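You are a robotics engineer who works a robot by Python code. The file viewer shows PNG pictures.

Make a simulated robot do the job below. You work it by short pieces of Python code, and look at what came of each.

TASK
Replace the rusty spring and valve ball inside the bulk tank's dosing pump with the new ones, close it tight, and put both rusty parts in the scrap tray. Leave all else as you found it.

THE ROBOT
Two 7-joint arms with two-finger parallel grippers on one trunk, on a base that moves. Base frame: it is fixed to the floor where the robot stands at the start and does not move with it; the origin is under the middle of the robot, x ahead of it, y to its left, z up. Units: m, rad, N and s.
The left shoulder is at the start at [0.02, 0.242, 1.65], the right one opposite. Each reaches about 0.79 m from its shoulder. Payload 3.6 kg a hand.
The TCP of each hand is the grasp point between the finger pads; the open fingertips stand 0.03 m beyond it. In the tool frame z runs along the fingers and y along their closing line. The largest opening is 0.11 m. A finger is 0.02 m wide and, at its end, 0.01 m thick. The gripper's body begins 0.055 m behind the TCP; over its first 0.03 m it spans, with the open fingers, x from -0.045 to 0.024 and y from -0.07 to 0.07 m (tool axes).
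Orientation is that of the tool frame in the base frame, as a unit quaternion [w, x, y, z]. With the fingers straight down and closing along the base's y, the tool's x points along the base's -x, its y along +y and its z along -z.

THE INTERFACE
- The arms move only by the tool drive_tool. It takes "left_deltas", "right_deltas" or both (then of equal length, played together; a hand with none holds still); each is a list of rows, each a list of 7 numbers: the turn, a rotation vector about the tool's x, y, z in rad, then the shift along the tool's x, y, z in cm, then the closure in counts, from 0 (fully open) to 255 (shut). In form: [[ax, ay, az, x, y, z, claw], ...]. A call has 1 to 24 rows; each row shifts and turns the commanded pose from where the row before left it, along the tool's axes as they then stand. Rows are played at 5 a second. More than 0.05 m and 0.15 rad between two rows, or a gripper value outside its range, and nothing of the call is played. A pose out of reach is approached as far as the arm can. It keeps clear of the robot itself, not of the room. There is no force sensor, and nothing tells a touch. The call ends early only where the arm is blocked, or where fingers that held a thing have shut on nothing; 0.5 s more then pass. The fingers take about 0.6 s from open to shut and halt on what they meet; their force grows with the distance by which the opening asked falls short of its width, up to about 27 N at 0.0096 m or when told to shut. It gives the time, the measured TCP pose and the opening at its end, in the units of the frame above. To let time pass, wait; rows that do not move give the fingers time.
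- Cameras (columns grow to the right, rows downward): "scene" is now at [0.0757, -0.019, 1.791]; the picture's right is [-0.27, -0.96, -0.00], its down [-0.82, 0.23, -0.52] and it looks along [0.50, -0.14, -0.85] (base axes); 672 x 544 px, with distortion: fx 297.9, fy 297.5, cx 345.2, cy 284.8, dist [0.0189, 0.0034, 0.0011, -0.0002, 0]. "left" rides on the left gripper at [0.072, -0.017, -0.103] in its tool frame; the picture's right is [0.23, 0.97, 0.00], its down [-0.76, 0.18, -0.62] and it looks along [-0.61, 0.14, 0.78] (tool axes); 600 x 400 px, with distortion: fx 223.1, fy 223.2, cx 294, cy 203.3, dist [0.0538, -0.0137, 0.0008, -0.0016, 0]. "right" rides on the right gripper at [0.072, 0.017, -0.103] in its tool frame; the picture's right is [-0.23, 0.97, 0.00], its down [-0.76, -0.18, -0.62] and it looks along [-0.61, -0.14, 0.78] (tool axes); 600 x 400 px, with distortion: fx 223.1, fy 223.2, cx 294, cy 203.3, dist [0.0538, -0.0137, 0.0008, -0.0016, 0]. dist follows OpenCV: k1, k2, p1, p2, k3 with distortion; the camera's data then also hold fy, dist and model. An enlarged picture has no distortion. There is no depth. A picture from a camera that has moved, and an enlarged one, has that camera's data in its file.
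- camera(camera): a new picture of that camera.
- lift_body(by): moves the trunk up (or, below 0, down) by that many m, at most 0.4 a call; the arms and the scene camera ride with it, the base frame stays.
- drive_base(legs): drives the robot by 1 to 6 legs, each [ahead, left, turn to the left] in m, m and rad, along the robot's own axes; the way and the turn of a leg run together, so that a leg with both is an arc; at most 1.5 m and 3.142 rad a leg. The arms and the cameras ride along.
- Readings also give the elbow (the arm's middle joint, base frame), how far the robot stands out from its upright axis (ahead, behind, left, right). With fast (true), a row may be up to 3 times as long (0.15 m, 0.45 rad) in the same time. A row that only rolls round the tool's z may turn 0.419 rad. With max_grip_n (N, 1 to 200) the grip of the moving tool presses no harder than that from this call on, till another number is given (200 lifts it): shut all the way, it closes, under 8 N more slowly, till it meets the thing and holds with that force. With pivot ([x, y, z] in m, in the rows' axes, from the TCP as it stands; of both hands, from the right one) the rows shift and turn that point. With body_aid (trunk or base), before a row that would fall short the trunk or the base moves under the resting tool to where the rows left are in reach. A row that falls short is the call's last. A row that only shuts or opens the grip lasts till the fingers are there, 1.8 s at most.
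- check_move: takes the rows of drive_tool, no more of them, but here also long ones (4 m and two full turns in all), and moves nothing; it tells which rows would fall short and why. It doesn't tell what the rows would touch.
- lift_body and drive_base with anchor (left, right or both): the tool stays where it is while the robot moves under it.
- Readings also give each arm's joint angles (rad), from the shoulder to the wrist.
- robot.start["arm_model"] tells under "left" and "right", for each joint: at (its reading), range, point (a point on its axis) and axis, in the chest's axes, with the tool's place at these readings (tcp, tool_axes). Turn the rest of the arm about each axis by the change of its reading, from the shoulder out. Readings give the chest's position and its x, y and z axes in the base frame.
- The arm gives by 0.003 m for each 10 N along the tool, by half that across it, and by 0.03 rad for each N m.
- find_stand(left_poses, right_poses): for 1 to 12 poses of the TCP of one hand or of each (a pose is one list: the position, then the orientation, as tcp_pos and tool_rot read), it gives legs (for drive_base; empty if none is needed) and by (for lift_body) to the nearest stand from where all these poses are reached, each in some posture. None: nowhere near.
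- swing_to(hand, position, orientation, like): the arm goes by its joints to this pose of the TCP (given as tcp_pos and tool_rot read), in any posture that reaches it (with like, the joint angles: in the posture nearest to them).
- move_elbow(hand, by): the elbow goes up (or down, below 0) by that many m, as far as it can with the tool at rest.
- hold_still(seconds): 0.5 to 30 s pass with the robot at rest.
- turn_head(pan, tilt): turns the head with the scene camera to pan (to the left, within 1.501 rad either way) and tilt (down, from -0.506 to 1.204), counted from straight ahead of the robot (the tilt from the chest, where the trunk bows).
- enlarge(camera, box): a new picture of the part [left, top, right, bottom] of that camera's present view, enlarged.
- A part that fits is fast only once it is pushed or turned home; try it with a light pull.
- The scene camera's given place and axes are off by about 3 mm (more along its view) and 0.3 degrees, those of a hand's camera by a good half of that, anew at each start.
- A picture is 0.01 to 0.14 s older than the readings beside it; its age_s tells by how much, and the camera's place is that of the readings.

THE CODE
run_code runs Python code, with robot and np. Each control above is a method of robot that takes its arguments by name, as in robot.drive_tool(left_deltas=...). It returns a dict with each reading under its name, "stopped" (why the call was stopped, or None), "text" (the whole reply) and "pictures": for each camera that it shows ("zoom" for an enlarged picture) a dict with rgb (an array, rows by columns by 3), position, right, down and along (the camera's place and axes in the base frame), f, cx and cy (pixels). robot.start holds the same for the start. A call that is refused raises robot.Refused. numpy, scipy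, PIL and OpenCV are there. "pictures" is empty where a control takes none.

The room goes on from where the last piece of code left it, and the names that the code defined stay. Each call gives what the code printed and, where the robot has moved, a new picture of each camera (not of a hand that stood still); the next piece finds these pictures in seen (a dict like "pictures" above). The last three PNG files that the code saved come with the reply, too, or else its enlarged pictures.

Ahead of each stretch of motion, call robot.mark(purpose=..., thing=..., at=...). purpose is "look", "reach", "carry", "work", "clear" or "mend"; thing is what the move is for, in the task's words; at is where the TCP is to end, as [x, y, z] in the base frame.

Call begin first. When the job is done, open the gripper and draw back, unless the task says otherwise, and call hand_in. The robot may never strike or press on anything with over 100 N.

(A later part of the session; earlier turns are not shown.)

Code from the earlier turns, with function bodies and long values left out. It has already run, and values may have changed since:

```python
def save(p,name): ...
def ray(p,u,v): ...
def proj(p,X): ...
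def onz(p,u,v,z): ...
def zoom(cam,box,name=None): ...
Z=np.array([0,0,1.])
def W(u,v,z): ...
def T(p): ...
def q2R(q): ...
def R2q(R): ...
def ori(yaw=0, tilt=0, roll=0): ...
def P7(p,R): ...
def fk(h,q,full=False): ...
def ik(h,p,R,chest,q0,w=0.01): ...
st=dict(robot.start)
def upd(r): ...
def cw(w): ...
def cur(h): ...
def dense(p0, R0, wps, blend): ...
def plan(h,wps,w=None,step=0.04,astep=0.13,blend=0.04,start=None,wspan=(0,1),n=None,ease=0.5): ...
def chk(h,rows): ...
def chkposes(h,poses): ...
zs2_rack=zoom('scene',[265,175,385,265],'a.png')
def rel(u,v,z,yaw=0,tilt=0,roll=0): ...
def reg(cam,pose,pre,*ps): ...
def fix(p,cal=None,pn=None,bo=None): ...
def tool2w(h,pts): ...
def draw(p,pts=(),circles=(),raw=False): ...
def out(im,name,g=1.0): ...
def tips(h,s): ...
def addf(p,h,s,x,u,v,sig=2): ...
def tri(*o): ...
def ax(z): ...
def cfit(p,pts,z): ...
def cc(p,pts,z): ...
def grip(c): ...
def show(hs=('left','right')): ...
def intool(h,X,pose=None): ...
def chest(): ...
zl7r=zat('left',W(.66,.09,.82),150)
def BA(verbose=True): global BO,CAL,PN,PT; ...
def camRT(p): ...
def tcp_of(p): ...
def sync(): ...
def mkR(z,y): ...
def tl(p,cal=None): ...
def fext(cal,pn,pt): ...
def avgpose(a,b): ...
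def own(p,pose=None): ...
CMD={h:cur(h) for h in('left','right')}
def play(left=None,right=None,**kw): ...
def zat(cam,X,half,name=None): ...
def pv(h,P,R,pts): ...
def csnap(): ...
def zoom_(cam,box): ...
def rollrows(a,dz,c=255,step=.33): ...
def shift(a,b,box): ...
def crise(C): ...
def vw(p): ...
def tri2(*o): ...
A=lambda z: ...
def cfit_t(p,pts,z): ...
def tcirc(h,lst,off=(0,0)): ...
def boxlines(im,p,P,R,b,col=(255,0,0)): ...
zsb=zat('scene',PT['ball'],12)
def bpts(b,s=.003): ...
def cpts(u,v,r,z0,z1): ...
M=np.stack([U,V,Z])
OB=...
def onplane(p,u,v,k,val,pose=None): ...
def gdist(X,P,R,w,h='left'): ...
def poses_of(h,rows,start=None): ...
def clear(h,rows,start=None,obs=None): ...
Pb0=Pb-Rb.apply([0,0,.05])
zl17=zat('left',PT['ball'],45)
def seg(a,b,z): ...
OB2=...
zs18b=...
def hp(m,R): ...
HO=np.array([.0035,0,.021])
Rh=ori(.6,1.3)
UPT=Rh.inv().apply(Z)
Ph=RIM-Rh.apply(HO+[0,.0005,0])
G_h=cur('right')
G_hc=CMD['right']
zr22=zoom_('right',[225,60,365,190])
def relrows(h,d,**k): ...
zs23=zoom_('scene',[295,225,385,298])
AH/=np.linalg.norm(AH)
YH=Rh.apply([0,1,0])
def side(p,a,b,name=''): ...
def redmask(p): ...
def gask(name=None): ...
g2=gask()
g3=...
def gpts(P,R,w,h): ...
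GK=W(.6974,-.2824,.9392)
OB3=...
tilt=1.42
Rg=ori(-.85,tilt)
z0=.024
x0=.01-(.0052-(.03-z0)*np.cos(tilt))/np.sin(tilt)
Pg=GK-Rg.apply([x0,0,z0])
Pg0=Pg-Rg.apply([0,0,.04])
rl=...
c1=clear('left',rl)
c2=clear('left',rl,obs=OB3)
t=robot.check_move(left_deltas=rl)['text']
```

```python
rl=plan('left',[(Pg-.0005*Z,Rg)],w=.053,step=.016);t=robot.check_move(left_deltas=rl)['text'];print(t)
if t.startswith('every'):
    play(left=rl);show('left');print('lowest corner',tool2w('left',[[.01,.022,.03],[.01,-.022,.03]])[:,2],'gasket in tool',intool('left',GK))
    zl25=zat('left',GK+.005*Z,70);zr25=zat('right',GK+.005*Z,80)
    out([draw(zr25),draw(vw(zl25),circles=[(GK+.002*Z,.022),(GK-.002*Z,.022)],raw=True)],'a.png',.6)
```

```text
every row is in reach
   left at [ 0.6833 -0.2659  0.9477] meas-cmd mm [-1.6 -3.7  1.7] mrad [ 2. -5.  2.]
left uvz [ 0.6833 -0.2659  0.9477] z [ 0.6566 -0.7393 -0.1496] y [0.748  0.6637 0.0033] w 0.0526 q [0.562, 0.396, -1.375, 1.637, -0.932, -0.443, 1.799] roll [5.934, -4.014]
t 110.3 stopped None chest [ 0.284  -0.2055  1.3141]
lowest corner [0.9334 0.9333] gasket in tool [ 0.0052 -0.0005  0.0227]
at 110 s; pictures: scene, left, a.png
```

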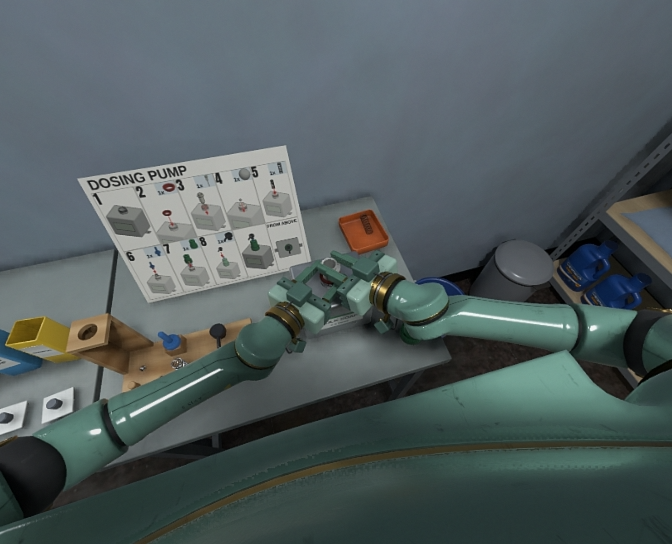

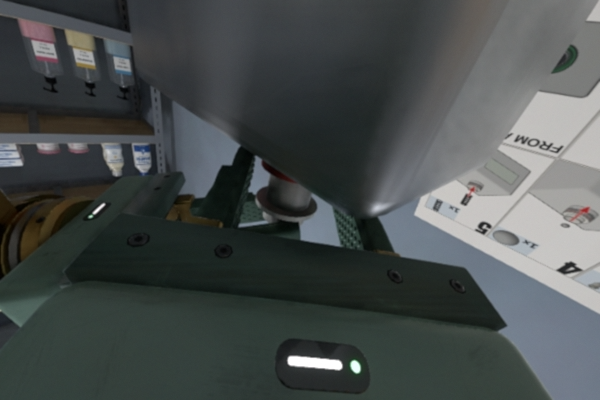

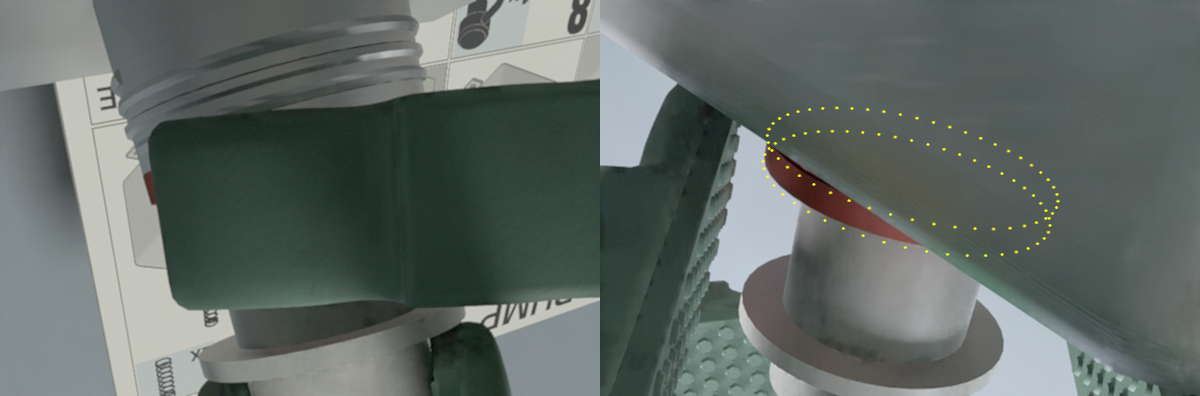

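```python
play(left=relrows('left',.001*Z+Rg.apply([0,-.0006,0]),w=.05)+grip(255),max_grip_n=14);show('left')
if st['left_gripper_width']<.0447:
    robot.mark(purpose='carry',thing='pump housing with the rusty valve ball',at=list(W(.877,-.44,.85)))
    play(right=relrows('right',.045*Z-.0008*YH,step=.008));show()
zr26=zoom_('right',[170,0,440,180]);zs26=zoom_('scene',[295,225,385,298]);zl26=zoom_('left',[210,120,390,240])
out([draw(zr26),draw(zl26)],'a.png',.6);out([draw(zs23),draw(zs26)],'b.png',.7)
```

```text
left at [ 0.6832 -0.2648  0.9485] meas-cmd mm [-1.3 -2.1  1.5] mrad [ 3. -4.  3.]
left uvz [ 0.6832 -0.2648  0.9485] z [ 0.6572 -0.7385 -0.1508] y [0.7474 0.6644 0.0038] w 0.044 q [0.564, 0.4, -1.377, 1.644, -0.922, -0.447, 1.791] roll [5.934, -4.014]
t 111.2 stopped None chest [ 0.2838 -0.2052  1.3142]
   right at [ 0.6808 -0.2936  1.0313] meas-cmd mm [-1.4  1.2 -2.1] mrad [ 2.  3. -2.]
left uvz [ 0.6832 -0.2648  0.9485] z [ 0.6576 -0.7383 -0.1499] y [0.7472 0.6646 0.0042] w 0.044 q [0.564, 0.398, -1.377, 1.644, -0.922, -0.447, 1.791] roll [5.934, -4.014]
right uvz [ 0.6808 -0.2936  1.0313] z [ 0.7949  0.5446 -0.2673] y [-0.5652  0.8249 -0.0001] w 0.0284 q [0.431, 0.822, -1.103, 2.197, -0.213, -0.738, 1.358] roll [3.316, -5.585]
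t 113.1 stopped None chest [ 0.2839 -0.2051  1.3141]
at 113 s; pictures: scene, right, left, a.png, b.png
```

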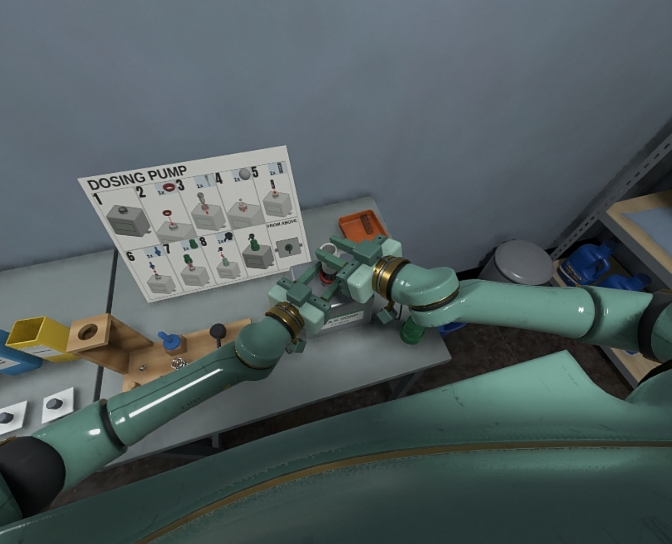

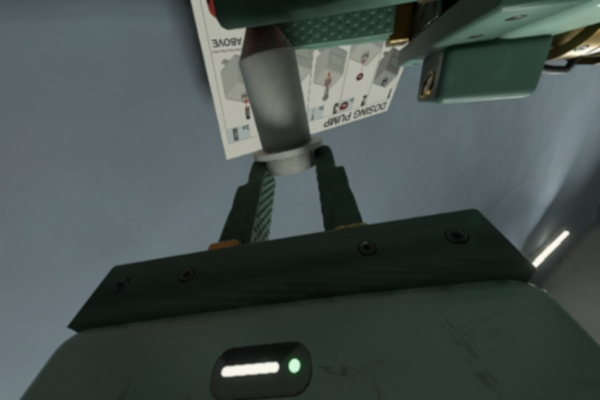

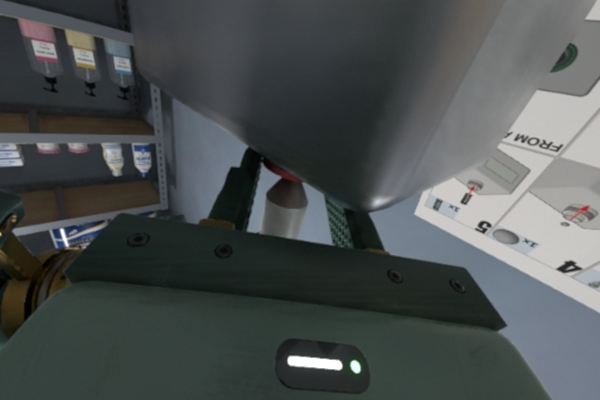

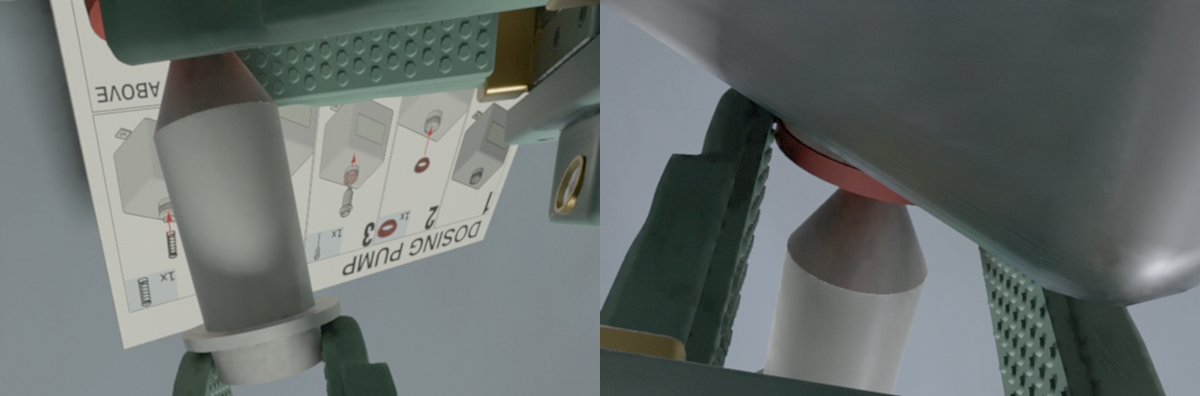

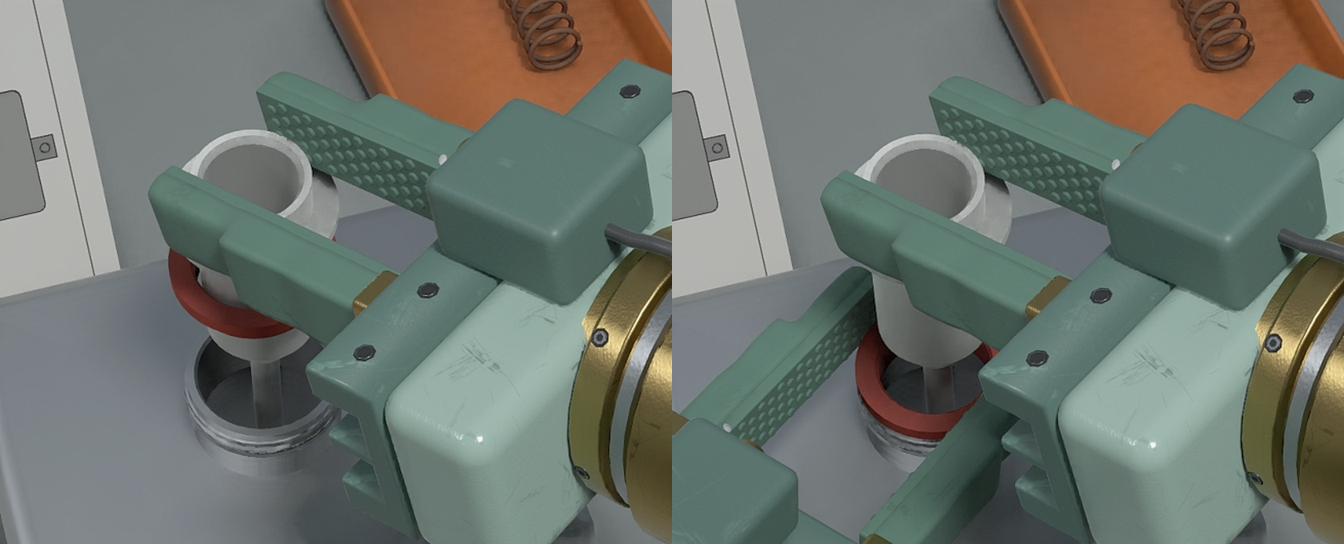

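```python
LW=(W(.60,-.11,1.0),ori(-.6,1.25))
play(left=grip(cw(.058)))
rl=plan('left',[(Pg-Rg.apply([0,0,.055])+.005*Z,Rg),LW],w=.024,wspan=(.5,1),blend=.02)
rr=relrows('right',.108*Z,step=.02)
print(clear('left',rl,obs={k:OB3[k] for k in('tank','thread','head')}));chk('right',rr)
play(left=rl,right=rr);show()
zl27=zat('left',GK+.03*Z,75);zs27=zoom_('scene',[285,195,405,298])
out([draw(zl27),draw(zs27)],'a.png',.7)
```

```text
left at [ 0.6822 -0.265   0.9493] meas-cmd mm [-2.3 -2.4  2.3] mrad [ 3. -4.  3.]
{'tank': 17, 'thread': 8, 'head': 147}
every row is in reach
   left at [ 0.6003 -0.1086  0.9997] meas-cmd mm [-2.6 -1.4  2.2] mrad [ 2. -2.  2.]
   right at [ 0.6817 -0.2937  1.1414] meas-cmd mm [-0.5  1.2  0. ] mrad [ 3.  2. -3.]
left uvz [ 0.6003 -0.1086  0.9997] z [ 0.7819 -0.537  -0.3167] y [ 0.5655  0.8248 -0.0025] w 0.0235 q [0.443, 0.922, -1.4, 2.309, -0.464, -0.918, 1.649] roll [5.585, -3.491]
right uvz [ 0.6817 -0.2937  1.1414] z [ 0.7956  0.5446 -0.2656] y [-0.5648  0.8252  0.0001] w 0.0284 q [0.686, 0.878, -1.079, 2.445, 0.255, -1.047, 1.311] roll [2.967, -5.585]
t 115.8 stopped None chest [ 0.284  -0.2053  1.3138]
at 116 s; pictures: scene, right, left, a.png
```

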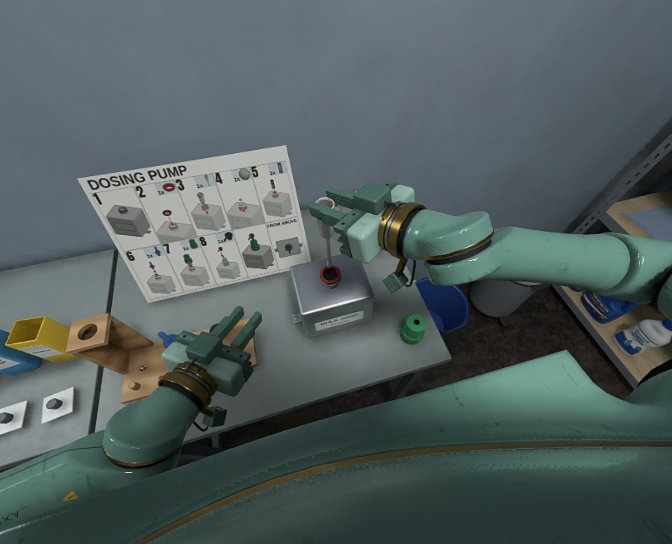

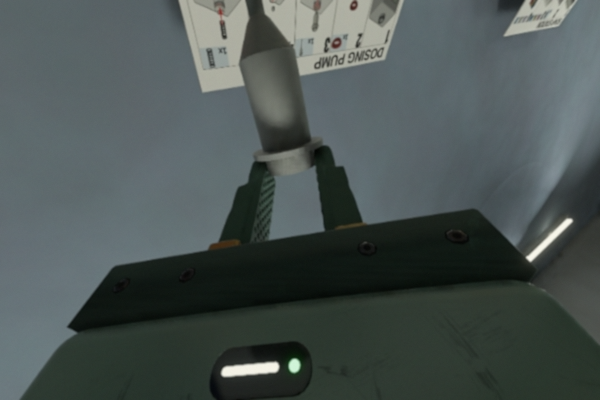

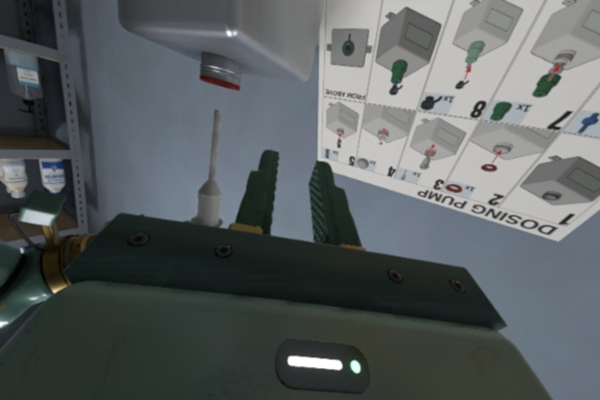

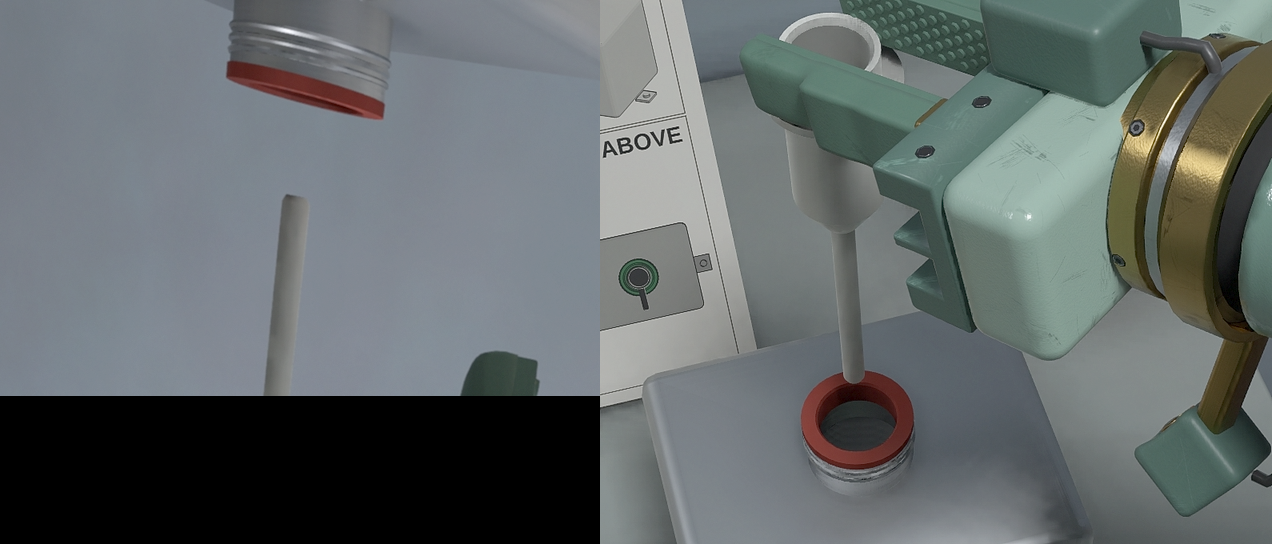

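```python
H_TOP=CMD['right']
def hdist(X,P,R):
    x=R.inv().apply(X-P)-HO;s=-x@UPT;r=np.linalg.norm(x+np.outer(s,UPT),axis=1)
    return min(np.hypot(np.maximum(r-rr_,0),np.maximum(np.maximum(a-s,s-b),0)).min() for a,b,rr_ in[(0,.06,.015),(.01,.014,.022),(.06,.076,.011),(.076,.162,.004)])
OB4=dict(OB2,ospring=np.array([[u,-.4445+.011*np.cos(a),.795+.011*np.sin(a)] for u in np.linspace(.903,.969,15) for a in np.linspace(0,3.14,7)])@M,wall=bpts([(1.06,1.061),(-.7,-.3),(.78,1.1)],.015)@M)
def hclear(rows,start=None):
    ps=poses_of('right',rows,start);return {k:(round(1000*min(gdist(v,P,R,.029,'right') for P,R,w in ps)),round(1000*min(hdist(v,P,R) for P,R,w in ps))) for k,v in OB4.items()}
H1=hp((.78,-.39,1.11),ori(.4,1.2,-.5));H2=hp((.895,-.435,.96),ori(.15,1.1,-1.25));H3=hp((.903,-.433,.858),ori(.15,1.1,-1.42));H3b=hp((.903,-.433,.845),ori(.15,1.1,-1.7));H4=hp((.903,-.433,.841),ori(.15,1.1,-2.22))
ra=plan('right',[H1,H2,H3],blend=.06,step=.035);rb=plan('right',[H3b,H4],start=H3,astep=.08,ease=.3)
ca,cb=hclear(ra),hclear(rb,H3);print(ca,len(ra));print(cb,len(rb))
t=robot.check_move(right_deltas=ra)['text'];print(t);chkposes('right',[H1,H2,H3,H3b,H4])
if t.startswith('every') and min(min(v) for v in ca.values())>12:
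    play(right=ra);show('right');print('mouth dir',T(cur('right')[1].apply(UPT)))
    zs28=zoom_('scene',[320,175,450,275]);zr28=zoom_('right',[170,0,440,180]);out([draw(zs28),draw(zr28)],'a.png',.7)
```

```text
{'tank': (32, 46), 'tray': (38, 20), 'collar': (82, 187), 'table': (51, 48), 'neck': (95, 22), 'card': (98, 98), 'ospring': (26, 27), 'wall': (137, 103)} 16
{'tank': (30, 147), 'tray': (21, 20), 'collar': (64, 273), 'table': (32, 44), 'neck': (95, 234), 'card': (100, 146), 'ospring': (8, 17), 'wall': (137, 55)} 12
every row is in reach
every row is in reach
   right at [ 0.8843 -0.4316  0.8678] meas-cmd mm [-1.2  2.2 -1. ] mrad [-1.  6. -2.]
right uvz [ 0.8843 -0.4316  0.8678] z [ 0.8794  0.132  -0.4575] y [-0.4693  0.0777 -0.8796] w 0.0284 q [0.84, 0.534, -1.414, 1.077, -0.396, -0.497, 0.525] roll [5.061, -4.538]
t 119.9 stopped None chest [ 0.2842 -0.2054  1.3136]
mouth dir [-0.3129  0.9169  0.2479]
at 120 s; pictures: scene, right, a.png
```

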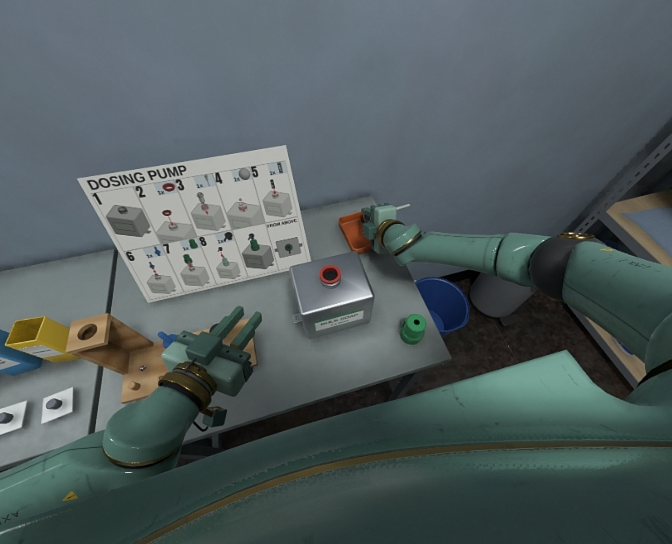

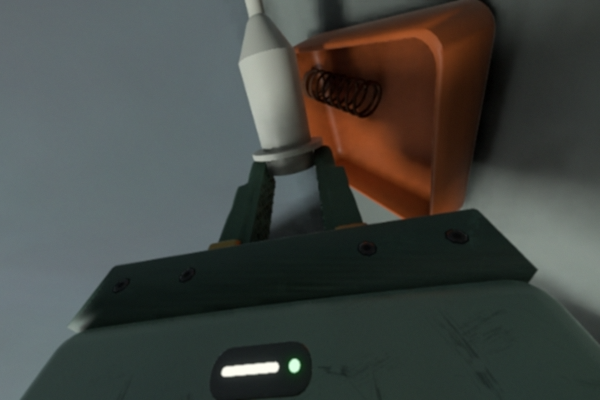

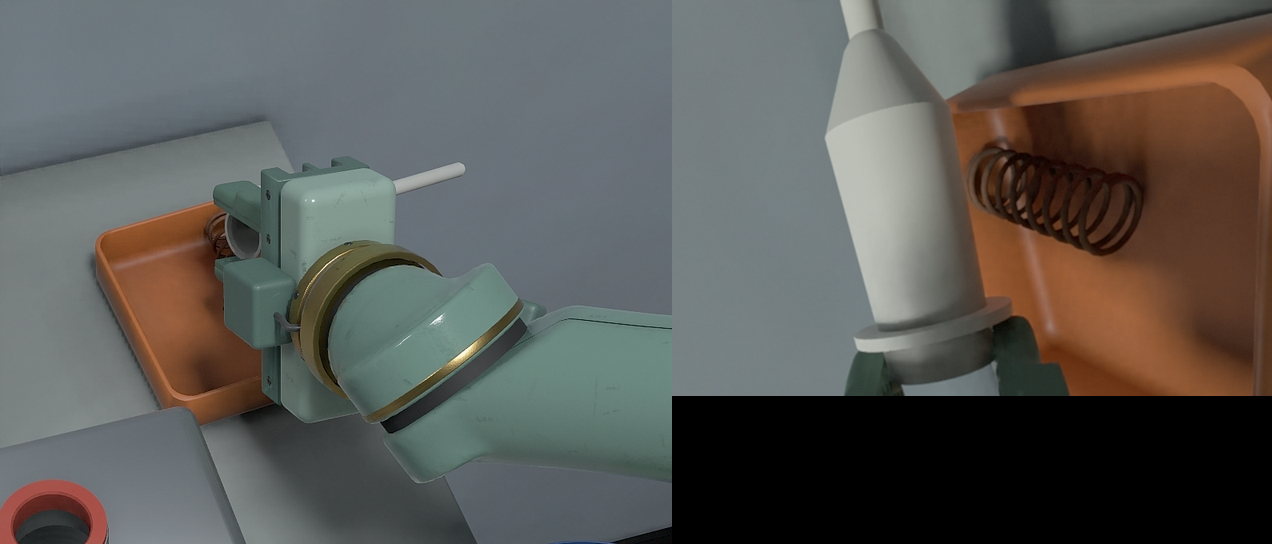

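```python
H3b=hp((.906,-.440,.845),ori(.15,1.1,-1.7));H4=hp((.907,-.440,.841),ori(.15,1.1,-2.2))
rb=plan('right',[H3b,H4],astep=.08,ease=.3);print(hclear(rb))
robot.mark(purpose='work',thing='rusty valve ball into the scrap tray',at=list(H4[0]))
play(right=rb);show('right')
zs29=zoom_('scene',[320,185,420,265]);zr29=zoom_('right',[230,0,560,220]);out([draw(zs29),draw(zr29)],'a.png',.7)
```

```text
{'tank': (31, 148), 'tray': (23, 20), 'collar': (67, 274), 'table': (31, 43), 'neck': (94, 234), 'card': (107, 150), 'ospring': (5, 18), 'wall': (134, 52)}
   right at [ 0.8881 -0.4414  0.8493] meas-cmd mm [-0.4  0.9 -0.4] mrad [-1.  3.  2.]
right uvz [ 0.8881 -0.4414  0.8493] z [ 0.8817  0.1362 -0.4518] y [-0.2709 -0.6379 -0.7209] w 0.0284 q [0.944, 0.485, -1.695, 0.932, -0.586, -0.506, 0.176] roll [6.283, -3.84]
t 122.9 stopped None chest [ 0.2841 -0.2056  1.3144]
at 123 s; pictures: scene, right, a.png
```

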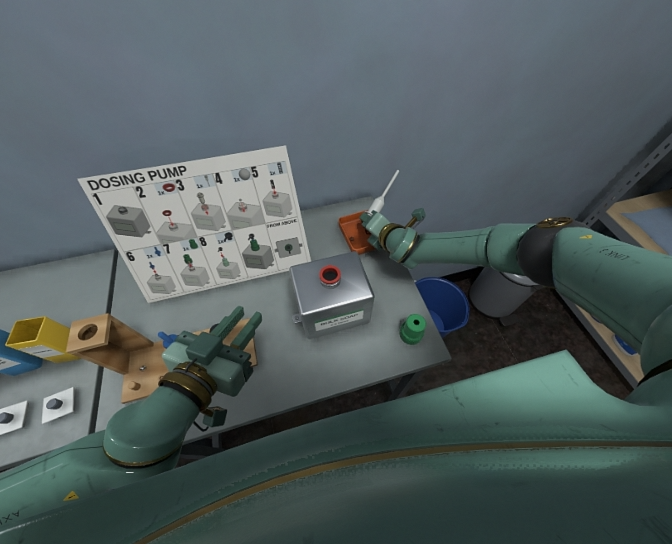

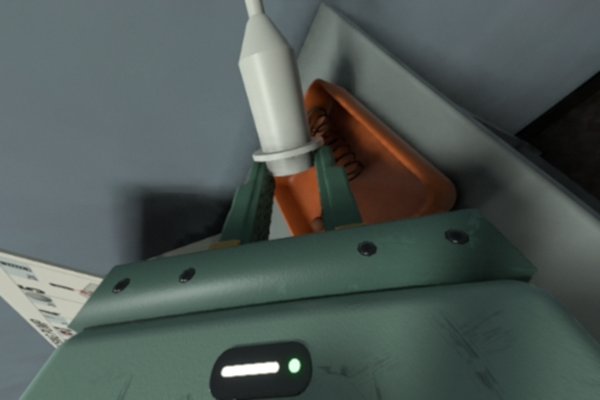

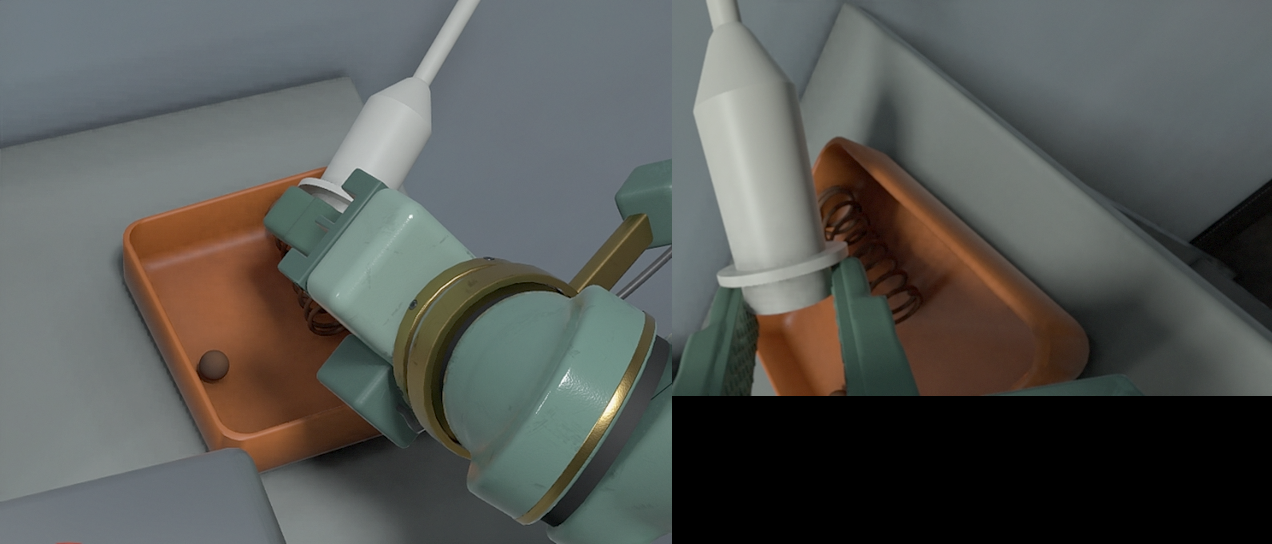

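```python
ra=plan('right',[hp((.895,-.435,.96),ori(.15,1.1,-1.4)),H1,(G_h[0]+.172*Z,G_h[1])],blend=.06,step=.038);ca=hclear(ra);print(ca,len(ra))
t=robot.check_move(right_deltas=ra)['text'];print(t)
robot.mark(purpose='carry',thing='pump housing',at=list(G_h[0]))
if t.startswith('every') and min(ca['neck']+ca['tank']+ca['tray'])>12:
    play(right=ra);show('right')
    zl30=zat('left',GK+.03*Z,75);zs30=zoom_('scene',[285,195,405,298])
    out([draw(zl30),draw(zs30)],'a.png',.7)
```

```text
{'tank': (39, 43), 'tray': (25, 28), 'collar': (70, 185), 'table': (35, 48), 'neck': (103, 18), 'card': (98, 98), 'ospring': (9, 23), 'wall': (135, 52)} 21
every row is in reach
   right at [ 0.6792 -0.2928  1.1349] meas-cmd mm [-1.7  1.7 -1. ] mrad [-3. -3.  4.]
right uvz [ 0.6792 -0.2928  1.1349] z [ 0.7958  0.5467 -0.2605] y [-0.5674  0.8234 -0.0053] w 0.0284 q [0.651, 0.874, -1.07, 2.438, 0.22, -1.025, 1.295] roll [2.967, -5.585]
t 127.7 stopped None chest [ 0.2839 -0.2055  1.3144]
at 128 s; pictures: scene, right, a.png
```

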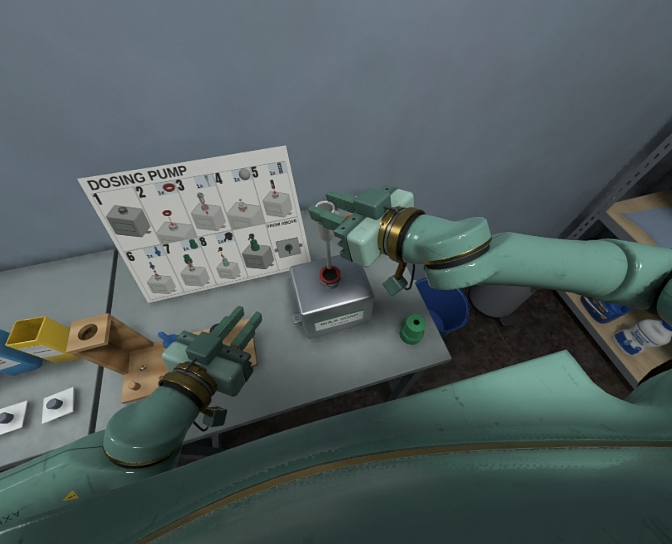

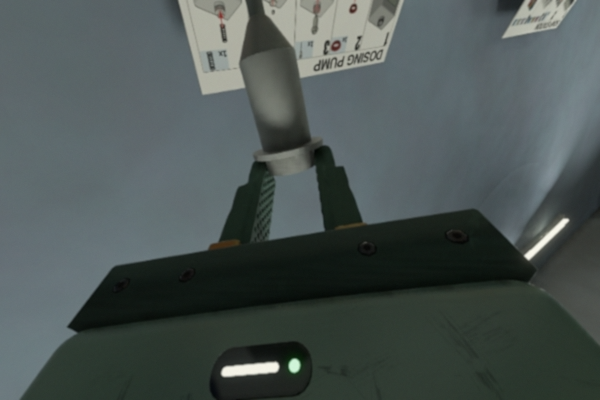

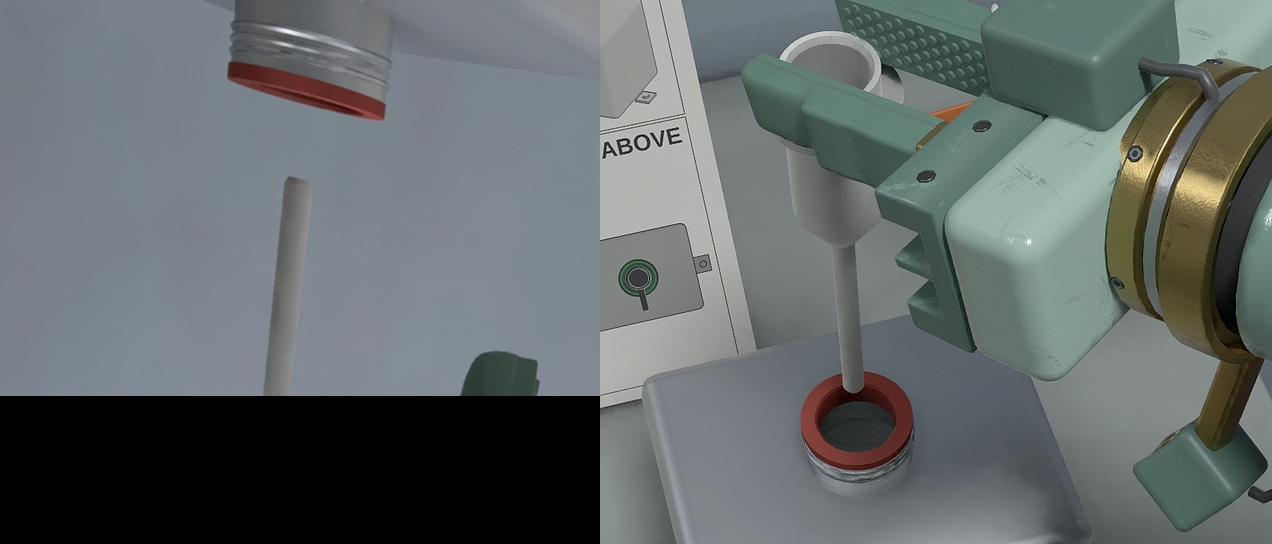

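```python
play(right=plan('right',[(G_hc[0]+.054*Z,G_hc[1])],start=CMD['right'],step=.025));show('right');print(T(cur('right')[0]-G_h[0]))
zl31=zat('left',GK+.015*Z,45);g5=gask();zs31=zoom_('scene',[308,248,358,292])
out([draw(zl31),draw(g5[0])],'a.png',.7);out(draw(zs31),'b.png',.7)
```

```text
right at [ 0.6802 -0.2926  1.0154] meas-cmd mm [-2.2  1.9 -2.5] mrad [-4.  3.  1.]
right uvz [ 0.6802 -0.2926  1.0154] z [ 0.7929  0.5458 -0.2708] y [-0.5682  0.8229 -0.0051] w 0.0284 q [0.393, 0.799, -1.089, 2.155, -0.26, -0.698, 1.346] roll [3.491, -5.585]
t 129.2 stopped None chest [ 0.2839 -0.2053  1.3145]
[-0.001   0.001   0.0514]
lift mm 51.4 gasket z 0.9369 y -0.18 dia 43.9 barrel y 1.47 ahead -0.24
at 129 s; pictures: scene, right, a.png, b.png
```

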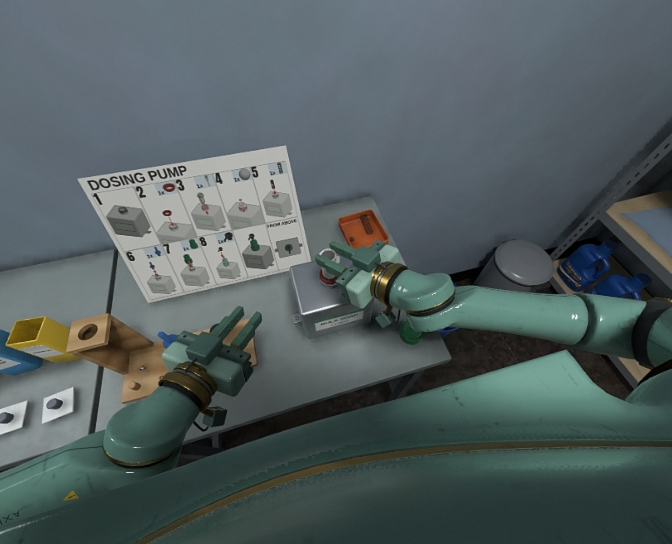

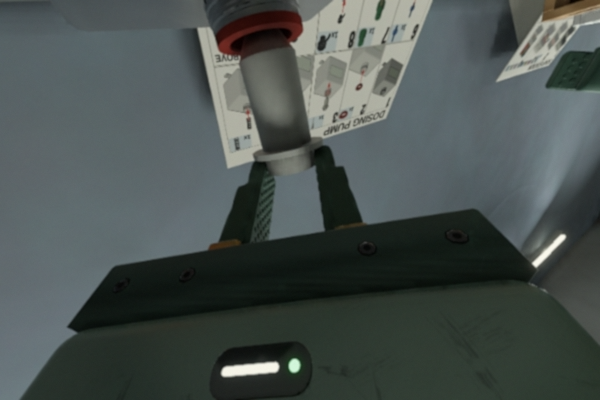

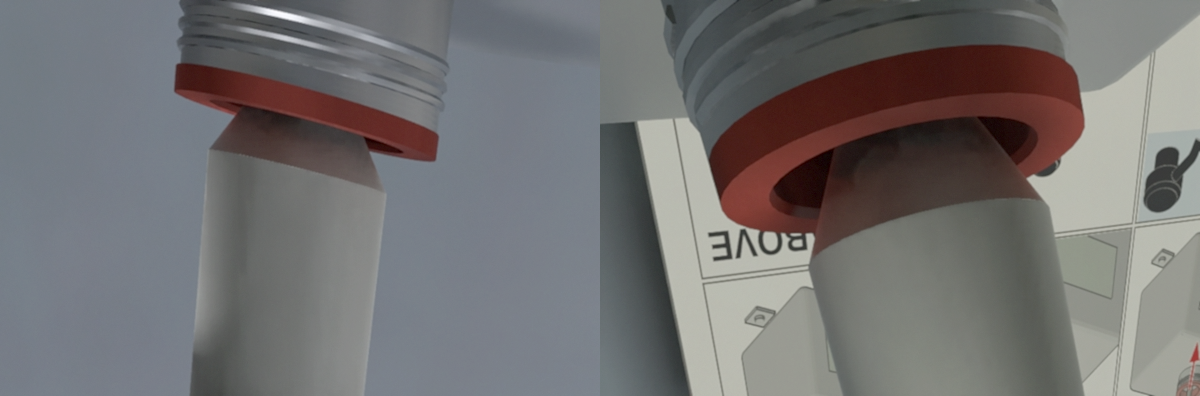

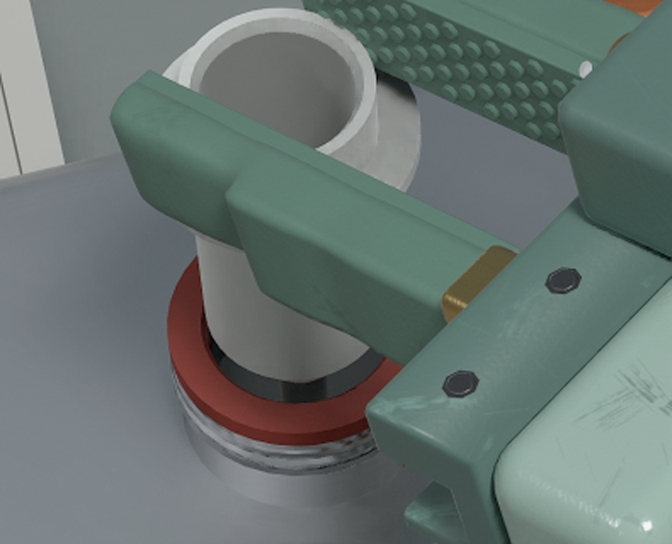

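```python
play(right=plan('right',[(G_hc[0]+.048*Z-.0012*YH+.0005*AH,G_hc[1]),(G_hc[0]+.03*Z-.0012*YH+.0004*AH,G_hc[1]),(G_hc[0]+.0*Z-.0004*YH+.0002*AH,G_hc[1])],start=CMD['right'],step=.009,blend=.002));show('right');print(T(cur('right')[0]-G_h[0]))
zl32=zat('left',GK+.005*Z,45);zr32=zoom_('right',[225,60,365,190])
out([draw(zr22),draw(zr32)],'a.png',.7);out(draw(zl32),'b.png',.7)
```

```text
right at [ 0.6817 -0.293   0.9637] meas-cmd mm [-1.1  1.7 -0.2] mrad [-0.  0.  1.]
right uvz [ 0.6817 -0.293   0.9637] z [ 0.7938  0.5468 -0.2664] y [-0.568   0.823  -0.0035] w 0.0284 q [0.297, 0.731, -1.056, 1.983, -0.513, -0.541, 1.435] roll [3.665, -5.76]
t 131.5 stopped None chest [ 0.283  -0.2047  1.3132]
[ 0.0005  0.0006 -0.0003]
at 131 s; pictures: scene, right, a.png, b.png
```

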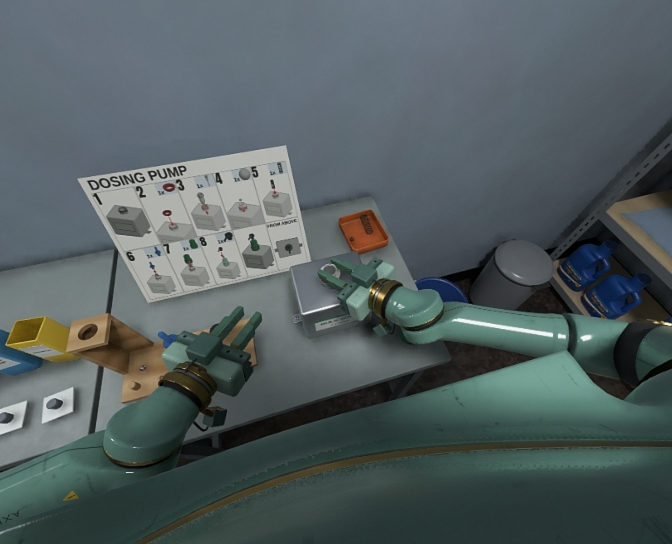

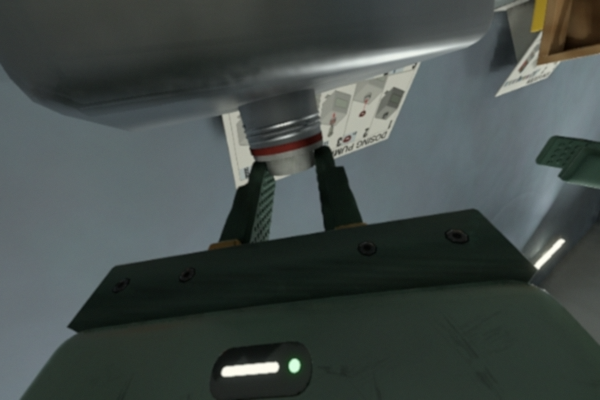

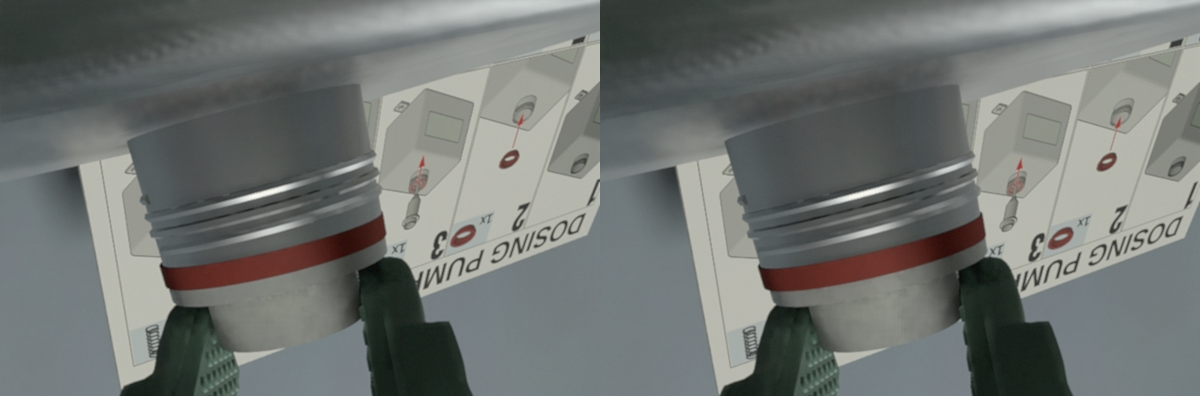

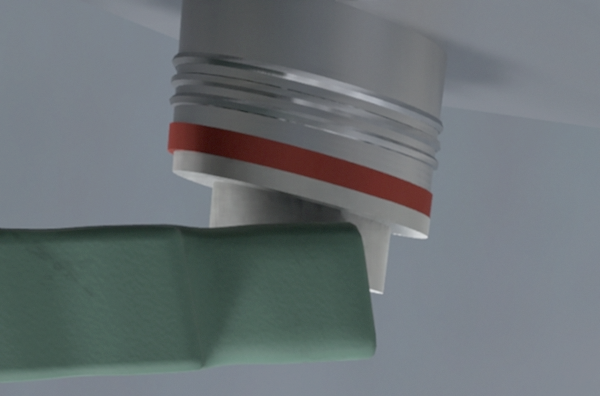

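```python
q=vw(zl17);dd=np.linalg.norm(PT['ball']-q['position']);print('dia',np.arccos(ray(q,315,153)[1]@ray(q,315,259)[1])*dd,np.arccos(ray(q,266,206)[1]@ray(q,364,206)[1])*dd)
BALL=tri2((zl17,315,206),(zsb,364,225),(zs2_rack,169,368),(zl7r,427,213))
Rb=ori(.1,.42);BOFF=np.array([.0045,0,.0262]);Pb=W(.6588,.153,.797)-Rb.apply(BOFF);Pb0=Pb-Rb.apply([0,0,.022])
print({k:round(1000*gdist(v,Pb,Rb,.024)) for k,v in OB.items()})
rl=plan('left',[(W(.585,.12,.97),ori(0,.6)),(Pb-Rb.apply([0,0,.09]),ori(.1,.45)),(Pb0,Rb)],w=.024,blend=.04,step=.035);c1=clear('left',rl);print(c1,len(rl))
RWAIT=(W(.61,-.475,1.09),ori(.1))
robot.mark(purpose='clear',thing='pump housing',at=list(RWAIT[0]))
play(right=grip(cw(.046)))
rr=plan('right',[(Ph-Rh.apply([0,0,.04])+.02*Z,Rh),RWAIT],w=.06,wspan=(.3,1));c2=clear('right',rr,obs=OB2);print(c2)
if min(c1.values())>4:
    robot.mark(purpose='reach',thing='new valve ball',at=list(Pb))
    play(left=rl,right=rr);show()
    zl33=zat('left',PT['ball'],45);zs33=zoom_('scene',[40,300,200,430]);zs33h=zoom_('scene',[310,255,352,292])
    out([draw(vw(zl33),[BALL],raw=True),draw(zs33)],'a.png',.7);out([draw(zs18b),draw(zs33h)],'b.png',.7)
```

```text
dia 0.012794330654751948 0.012326735540716673
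[0.5634 0.0706 0.9354] [0.0685, 0.0306, 0.0566, 0.1079]
{'plate': 4, 'side': 3, 'back': 35, 'big': 11, 'cupL': 21, 'spring': 25, 'pist': 28, 'head': 107}
{'plate': 4, 'side': 4, 'back': 44, 'big': 12, 'cupL': 23, 'spring': 35, 'pist': 32, 'head': 119} 14
   right at [ 0.682  -0.2933  0.9633] meas-cmd mm [-0.9  1.4 -0.6] mrad [-0.  2.  0.]
{'tank': 32, 'tray': 198, 'collar': 66, 'table': 113, 'neck': 4, 'card': 128}
at 132 s; pictures: scene, right
```

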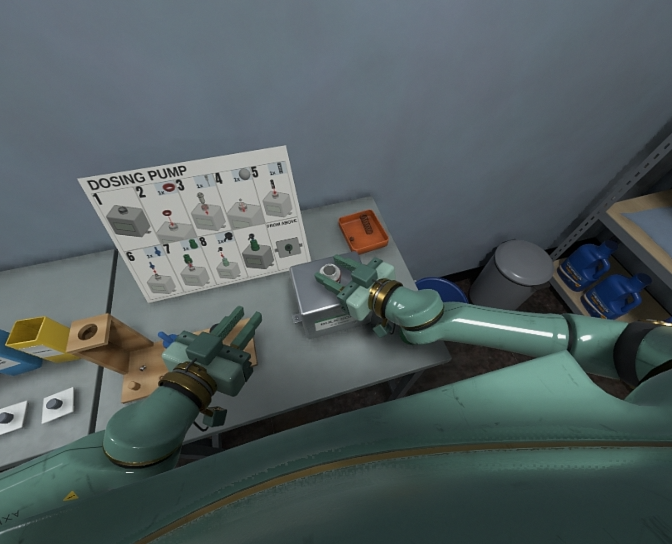

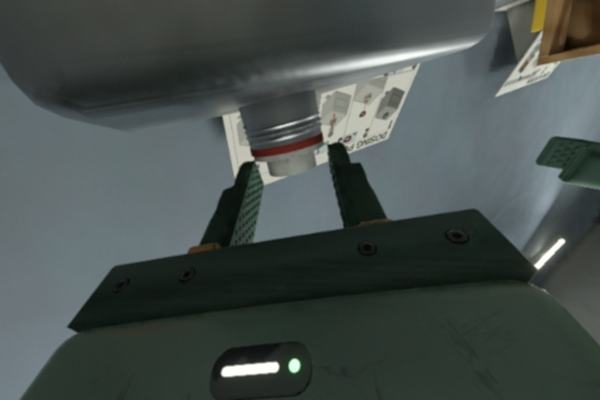

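```python
def vw(p): return own(p) if p.get('tcp') else fix(p)
BALL=tri2((zl17,315,206),(zsb,364,225),(zs2_rack,169,368),(zl7r,427,213))
for uv in[(430,178),(549,233),(516,100),(640,150)]: print('bump',onplane(vw(zs26),*uv,0,-.045,zr26['tcp']))
def gdist(X,P,R,w,h='left'):
    x=R.inv().apply(X-P);s=-1 if h=='left' else 1
    bs=[[(-.025,.025),(-.057,.057),(-.105,-.052)],[(-.045,0),(-.02,.02),(-.088,-.053)],[(-.01,.01),(w/2,w/2+.011),(0,.03)],[(-.01,.01),(-w/2-.011,-w/2),(0,.03)],[(-.011,.011),(w/2,w/2+.0155),(-.055,.003)],[(-.011,.011),(-w/2-.0155,-w/2),(-.055,.003)],[(.03,.102),(s*.017-.02,s*.017+.02),(-.135,-.09)]]
    ds=[np.linalg.norm(np.maximum(np.maximum(np.array(b)[:,0]-x,x-np.array(b)[:,1]),0),axis=1) for b in bs]
    for r,z0,z1 in[(.043,-.14,-.1),(.06,-.25,-.14)]:
        ds.append(np.hypot(np.maximum(np.hypot(x[:,0],x[:,1])-r,0),np.maximum(np.maximum(z0-x[:,2],x[:,2]-z1),0)))
    return np.min(ds)
Rb=ori(.12,.47);Pb=BALL-Rb.apply(BOFF);Pb0=Pb-Rb.apply([0,0,.022])
print({k:round(1000*gdist(v,Pb,Rb,.022)) for k,v in OB.items()})
rl=plan('left',[(W(.58,.12,.97),ori(0,.6)),(Pb-Rb.apply([0,0,.09]),Rb),(Pb0,Rb)],w=.023,blend=.04,step=.035);c1=clear('left',rl);print(c1,len(rl))
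if min(c1.values())>7 and np.linalg.norm(BALL-PT['ball'])<.005:
    robot.mark(purpose='reach',thing='new valve ball',at=list(Pb))
    play(left=rl,right=rr);show()
    zl33=zat('left',PT['ball'],45);zs33=zoom_('scene',[40,300,200,430]);zs33h=zoom_('scene',[310,255,352,292])
    out([draw(vw(zl33),[BALL],raw=True),draw(zs33)],'a.png',.7);out([draw(zs18b),draw(zs33h)],'b.png',.7)
```

```text
[0.6595 0.1536 0.7974] [0.0001, 0.0003, 0.0001, 0.0003]
bump [-0.045   0.0135 -0.0606]
bump [-0.045   0.0142 -0.0927]
bump [-0.045  -0.0142 -0.0614]
bump [-0.045  -0.014  -0.0941]
{'plate': 13, 'side': 7, 'back': 33, 'big': 11, 'cupL': 21, 'spring': 24, 'pist': 29, 'head': 107}
{'plate': 10, 'side': 11, 'back': 43, 'big': 12, 'cupL': 23, 'spring': 34, 'pist': 33, 'head': 119} 14
   left at [0.6418 0.15   0.8405] meas-cmd mm [-2.8 -2.6  1. ] mrad [ 3. -5.  2.]
   right at [ 0.61   -0.4749  1.0908] meas-cmd mm [-0.6  1.5  0.4] mrad [ 0. -2.  2.]
left uvz [0.6418 0.15   0.8405] z [ 0.4528  0.055  -0.8899] y [-0.1201  0.9928  0.0003] w 0.0235 q [0.532, 1.112, -1.283, 1.848, 0.604, -0.979, 1.553] roll [5.236, -2.793]
right uvz [ 0.61   -0.4749  1.0908] z [ 0.0039  0.0004 -1.    ] y [-0.1018  0.9948 -0.    ] w 0.0608 q [1.154, 1.129, -1.147, 2.267, 2.114, -2.079, 1.695] roll [1.396, -5.061]
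t 135.8 stopped None chest [ 0.2831 -0.2047  1.3135]
at 136 s; pictures: scene, right, left, a.png, b.png
```

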